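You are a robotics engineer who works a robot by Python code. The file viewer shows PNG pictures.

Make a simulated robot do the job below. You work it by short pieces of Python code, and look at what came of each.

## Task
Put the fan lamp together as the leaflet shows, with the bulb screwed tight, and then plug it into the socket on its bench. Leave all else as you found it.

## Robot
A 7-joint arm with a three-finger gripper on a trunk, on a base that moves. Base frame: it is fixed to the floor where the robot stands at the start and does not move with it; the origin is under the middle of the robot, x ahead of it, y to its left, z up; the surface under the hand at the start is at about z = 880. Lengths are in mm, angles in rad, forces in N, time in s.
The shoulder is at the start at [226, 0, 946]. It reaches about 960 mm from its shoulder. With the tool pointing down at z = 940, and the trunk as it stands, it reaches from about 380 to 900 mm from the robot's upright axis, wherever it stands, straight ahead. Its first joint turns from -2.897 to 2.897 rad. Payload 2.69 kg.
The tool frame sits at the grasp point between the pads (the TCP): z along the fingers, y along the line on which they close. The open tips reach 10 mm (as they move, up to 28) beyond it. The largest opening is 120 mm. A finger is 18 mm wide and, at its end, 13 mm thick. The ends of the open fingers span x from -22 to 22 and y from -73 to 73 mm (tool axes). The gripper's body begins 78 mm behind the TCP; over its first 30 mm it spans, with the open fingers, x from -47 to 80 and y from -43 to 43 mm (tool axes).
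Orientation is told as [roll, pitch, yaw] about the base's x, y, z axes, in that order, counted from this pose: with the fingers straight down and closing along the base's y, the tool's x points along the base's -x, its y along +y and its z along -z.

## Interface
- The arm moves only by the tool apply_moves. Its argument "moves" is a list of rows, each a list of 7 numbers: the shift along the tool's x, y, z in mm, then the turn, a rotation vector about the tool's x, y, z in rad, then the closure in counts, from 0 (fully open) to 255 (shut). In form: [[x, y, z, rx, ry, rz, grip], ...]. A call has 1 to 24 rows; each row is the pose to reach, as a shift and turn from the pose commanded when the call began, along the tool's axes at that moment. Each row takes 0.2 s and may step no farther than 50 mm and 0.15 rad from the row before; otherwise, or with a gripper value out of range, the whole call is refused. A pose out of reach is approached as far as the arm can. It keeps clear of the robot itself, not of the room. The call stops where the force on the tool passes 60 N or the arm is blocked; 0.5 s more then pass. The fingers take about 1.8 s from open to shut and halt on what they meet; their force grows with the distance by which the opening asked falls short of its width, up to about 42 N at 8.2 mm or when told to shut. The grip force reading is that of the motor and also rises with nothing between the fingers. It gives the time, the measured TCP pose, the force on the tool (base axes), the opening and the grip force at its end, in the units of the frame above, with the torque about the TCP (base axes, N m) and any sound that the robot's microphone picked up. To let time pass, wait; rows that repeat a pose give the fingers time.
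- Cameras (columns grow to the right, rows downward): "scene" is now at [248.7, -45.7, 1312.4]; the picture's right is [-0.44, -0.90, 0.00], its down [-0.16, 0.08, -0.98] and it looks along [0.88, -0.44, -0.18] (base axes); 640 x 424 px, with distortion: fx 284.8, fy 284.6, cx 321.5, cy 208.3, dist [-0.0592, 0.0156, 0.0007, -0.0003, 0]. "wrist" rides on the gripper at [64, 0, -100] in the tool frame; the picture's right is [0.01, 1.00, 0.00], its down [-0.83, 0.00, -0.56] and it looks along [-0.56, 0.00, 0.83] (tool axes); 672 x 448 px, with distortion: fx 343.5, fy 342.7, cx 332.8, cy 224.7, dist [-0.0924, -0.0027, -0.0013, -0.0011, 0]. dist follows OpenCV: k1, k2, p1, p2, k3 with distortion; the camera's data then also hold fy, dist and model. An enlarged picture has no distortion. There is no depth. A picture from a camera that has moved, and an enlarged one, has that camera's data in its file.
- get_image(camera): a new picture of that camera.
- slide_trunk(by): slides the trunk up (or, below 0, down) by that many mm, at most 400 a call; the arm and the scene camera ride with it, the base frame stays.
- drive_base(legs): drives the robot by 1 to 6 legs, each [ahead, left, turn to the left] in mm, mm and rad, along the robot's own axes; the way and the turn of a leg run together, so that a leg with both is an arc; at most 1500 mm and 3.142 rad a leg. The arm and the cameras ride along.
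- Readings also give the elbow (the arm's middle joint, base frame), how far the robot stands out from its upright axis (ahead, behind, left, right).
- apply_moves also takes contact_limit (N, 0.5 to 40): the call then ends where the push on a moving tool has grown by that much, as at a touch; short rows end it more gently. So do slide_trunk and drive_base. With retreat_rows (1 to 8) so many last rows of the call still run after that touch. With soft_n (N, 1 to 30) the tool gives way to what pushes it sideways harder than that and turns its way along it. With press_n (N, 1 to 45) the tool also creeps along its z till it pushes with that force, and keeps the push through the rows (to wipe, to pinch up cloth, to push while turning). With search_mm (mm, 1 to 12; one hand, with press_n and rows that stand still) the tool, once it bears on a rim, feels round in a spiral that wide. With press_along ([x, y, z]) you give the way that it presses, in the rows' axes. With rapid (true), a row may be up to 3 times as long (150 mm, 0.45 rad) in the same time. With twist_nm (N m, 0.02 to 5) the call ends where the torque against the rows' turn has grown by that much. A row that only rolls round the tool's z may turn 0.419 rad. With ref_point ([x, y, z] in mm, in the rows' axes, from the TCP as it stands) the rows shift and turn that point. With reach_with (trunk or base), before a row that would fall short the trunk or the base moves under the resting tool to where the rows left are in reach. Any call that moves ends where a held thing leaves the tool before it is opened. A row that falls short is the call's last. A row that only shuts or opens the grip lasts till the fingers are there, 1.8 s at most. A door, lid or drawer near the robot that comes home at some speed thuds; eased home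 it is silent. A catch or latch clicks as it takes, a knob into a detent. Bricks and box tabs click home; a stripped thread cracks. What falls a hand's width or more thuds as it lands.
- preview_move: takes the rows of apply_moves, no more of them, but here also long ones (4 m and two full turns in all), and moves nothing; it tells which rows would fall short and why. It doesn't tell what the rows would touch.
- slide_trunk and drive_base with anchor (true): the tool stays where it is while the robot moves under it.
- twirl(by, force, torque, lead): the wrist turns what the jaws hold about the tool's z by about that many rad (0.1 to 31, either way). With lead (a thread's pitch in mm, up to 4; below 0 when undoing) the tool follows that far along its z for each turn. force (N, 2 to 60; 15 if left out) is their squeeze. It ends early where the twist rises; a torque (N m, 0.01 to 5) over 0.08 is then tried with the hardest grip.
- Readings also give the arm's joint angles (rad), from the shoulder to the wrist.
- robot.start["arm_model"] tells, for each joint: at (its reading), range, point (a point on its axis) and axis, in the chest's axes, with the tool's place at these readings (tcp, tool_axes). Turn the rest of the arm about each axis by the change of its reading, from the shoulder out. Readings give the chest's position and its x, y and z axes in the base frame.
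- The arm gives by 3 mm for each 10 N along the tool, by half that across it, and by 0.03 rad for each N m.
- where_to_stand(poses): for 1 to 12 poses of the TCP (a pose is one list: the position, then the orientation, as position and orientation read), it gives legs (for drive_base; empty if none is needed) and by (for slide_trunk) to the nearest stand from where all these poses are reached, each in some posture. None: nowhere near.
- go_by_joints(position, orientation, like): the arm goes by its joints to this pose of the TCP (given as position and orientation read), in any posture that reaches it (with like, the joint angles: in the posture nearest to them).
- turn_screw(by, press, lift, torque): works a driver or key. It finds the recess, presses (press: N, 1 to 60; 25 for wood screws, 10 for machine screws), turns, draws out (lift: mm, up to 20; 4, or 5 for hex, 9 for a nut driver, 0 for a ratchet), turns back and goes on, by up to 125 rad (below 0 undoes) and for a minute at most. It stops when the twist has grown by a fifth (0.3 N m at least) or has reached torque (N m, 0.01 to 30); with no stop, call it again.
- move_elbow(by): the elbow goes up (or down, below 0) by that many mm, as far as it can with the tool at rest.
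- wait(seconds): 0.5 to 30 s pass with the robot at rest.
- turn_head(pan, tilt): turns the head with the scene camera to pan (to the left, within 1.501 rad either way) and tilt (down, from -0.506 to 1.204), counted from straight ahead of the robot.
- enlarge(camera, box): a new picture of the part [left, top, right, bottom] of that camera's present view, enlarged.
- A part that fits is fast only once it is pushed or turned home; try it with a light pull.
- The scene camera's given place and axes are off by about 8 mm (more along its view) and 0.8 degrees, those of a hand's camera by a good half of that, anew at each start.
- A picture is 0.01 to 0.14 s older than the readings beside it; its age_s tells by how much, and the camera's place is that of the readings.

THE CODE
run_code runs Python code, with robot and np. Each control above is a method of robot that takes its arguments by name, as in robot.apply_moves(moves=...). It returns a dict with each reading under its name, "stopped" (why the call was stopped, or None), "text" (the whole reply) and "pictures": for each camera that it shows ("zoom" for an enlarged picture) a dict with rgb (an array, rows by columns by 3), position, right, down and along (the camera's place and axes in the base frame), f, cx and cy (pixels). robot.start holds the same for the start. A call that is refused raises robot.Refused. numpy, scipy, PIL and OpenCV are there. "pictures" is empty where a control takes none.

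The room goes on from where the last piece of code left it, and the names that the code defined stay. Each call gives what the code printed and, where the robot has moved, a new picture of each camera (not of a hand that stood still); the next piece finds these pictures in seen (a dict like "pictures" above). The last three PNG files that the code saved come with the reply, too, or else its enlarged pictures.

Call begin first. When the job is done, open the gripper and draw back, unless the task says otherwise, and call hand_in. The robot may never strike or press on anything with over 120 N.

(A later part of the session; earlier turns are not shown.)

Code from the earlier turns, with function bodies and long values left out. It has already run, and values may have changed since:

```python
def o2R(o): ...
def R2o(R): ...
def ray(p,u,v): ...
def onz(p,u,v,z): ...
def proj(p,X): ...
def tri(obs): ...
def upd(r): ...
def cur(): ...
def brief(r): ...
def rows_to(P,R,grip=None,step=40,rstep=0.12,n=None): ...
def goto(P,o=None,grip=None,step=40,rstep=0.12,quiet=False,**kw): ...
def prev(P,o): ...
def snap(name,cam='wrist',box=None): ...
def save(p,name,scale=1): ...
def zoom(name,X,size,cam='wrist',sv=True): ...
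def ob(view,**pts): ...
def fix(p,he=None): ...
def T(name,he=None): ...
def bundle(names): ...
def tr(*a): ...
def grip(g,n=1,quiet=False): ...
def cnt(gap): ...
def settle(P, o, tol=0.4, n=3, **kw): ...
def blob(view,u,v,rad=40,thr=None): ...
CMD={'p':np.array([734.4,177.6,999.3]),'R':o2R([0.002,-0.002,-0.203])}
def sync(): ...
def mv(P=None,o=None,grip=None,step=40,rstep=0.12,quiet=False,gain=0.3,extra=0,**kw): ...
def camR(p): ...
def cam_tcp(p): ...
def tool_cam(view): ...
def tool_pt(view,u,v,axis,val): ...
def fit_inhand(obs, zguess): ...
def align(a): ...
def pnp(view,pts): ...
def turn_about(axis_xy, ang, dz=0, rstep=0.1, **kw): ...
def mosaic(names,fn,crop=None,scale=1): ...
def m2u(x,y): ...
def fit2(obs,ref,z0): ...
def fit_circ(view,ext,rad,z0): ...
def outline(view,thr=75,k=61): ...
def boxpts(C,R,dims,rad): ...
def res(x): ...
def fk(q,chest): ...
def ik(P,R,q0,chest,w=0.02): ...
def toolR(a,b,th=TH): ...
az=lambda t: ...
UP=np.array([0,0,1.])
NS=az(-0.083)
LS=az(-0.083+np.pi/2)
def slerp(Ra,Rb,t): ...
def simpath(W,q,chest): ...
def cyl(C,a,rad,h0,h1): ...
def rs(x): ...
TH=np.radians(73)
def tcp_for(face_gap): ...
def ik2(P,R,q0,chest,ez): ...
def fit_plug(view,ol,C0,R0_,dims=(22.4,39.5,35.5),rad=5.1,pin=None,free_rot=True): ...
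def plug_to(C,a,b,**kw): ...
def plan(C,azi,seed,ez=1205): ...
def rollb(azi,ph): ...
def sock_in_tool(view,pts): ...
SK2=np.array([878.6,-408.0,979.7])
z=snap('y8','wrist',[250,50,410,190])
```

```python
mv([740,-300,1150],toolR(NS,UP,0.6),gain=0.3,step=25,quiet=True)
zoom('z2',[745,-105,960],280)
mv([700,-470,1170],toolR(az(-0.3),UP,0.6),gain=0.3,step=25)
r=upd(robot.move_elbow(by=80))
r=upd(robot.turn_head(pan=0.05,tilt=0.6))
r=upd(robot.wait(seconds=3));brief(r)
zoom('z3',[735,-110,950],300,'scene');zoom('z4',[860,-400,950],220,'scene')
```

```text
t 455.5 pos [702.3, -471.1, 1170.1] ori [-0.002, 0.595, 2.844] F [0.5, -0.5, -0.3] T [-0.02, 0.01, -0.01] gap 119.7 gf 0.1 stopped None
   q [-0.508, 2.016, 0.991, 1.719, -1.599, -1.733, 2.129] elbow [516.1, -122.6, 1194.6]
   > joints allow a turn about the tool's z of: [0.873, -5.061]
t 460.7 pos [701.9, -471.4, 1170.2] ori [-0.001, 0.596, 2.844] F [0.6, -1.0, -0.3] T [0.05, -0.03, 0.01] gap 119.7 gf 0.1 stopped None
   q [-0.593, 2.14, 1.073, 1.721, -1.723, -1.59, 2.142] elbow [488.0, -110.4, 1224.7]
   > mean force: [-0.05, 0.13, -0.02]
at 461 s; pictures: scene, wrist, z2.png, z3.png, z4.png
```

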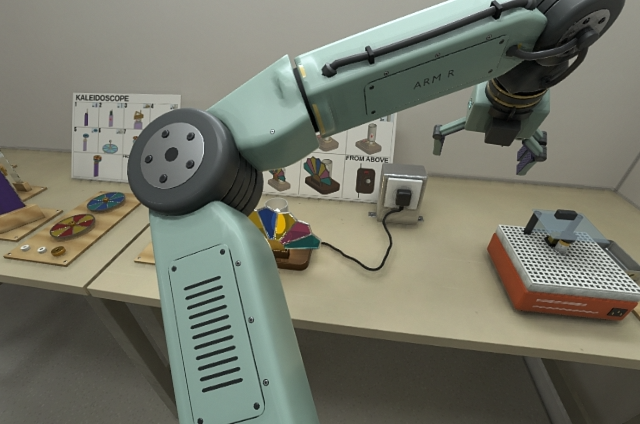

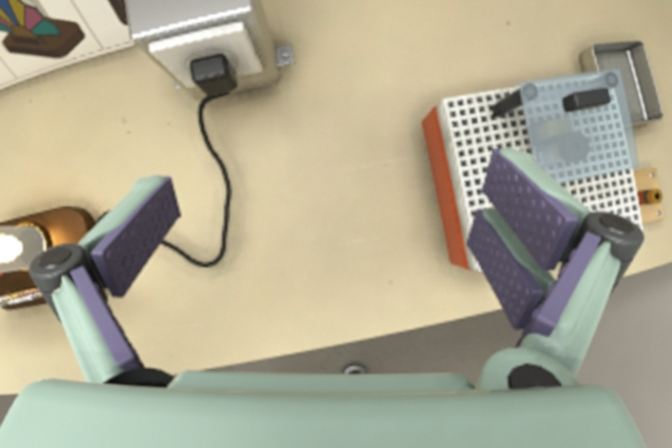

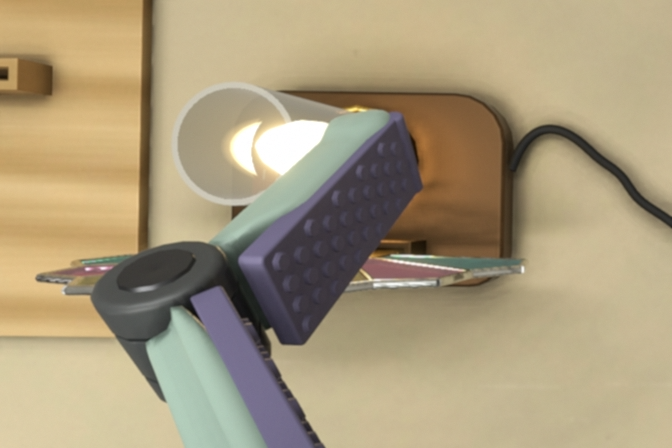

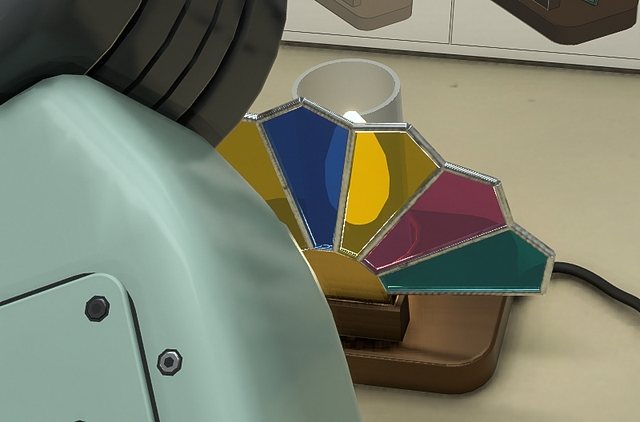

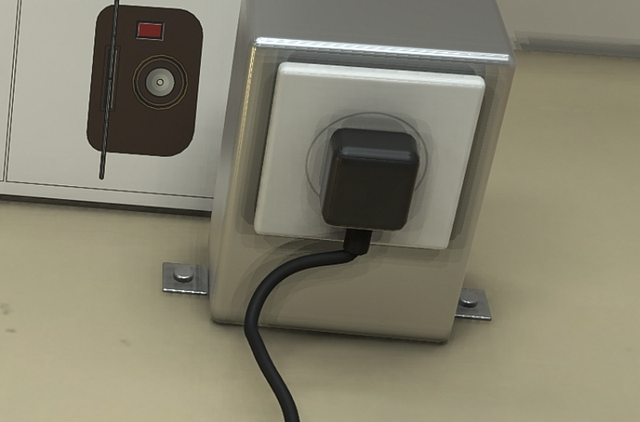

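Request:
hand_in()

```text
Handed in.
```

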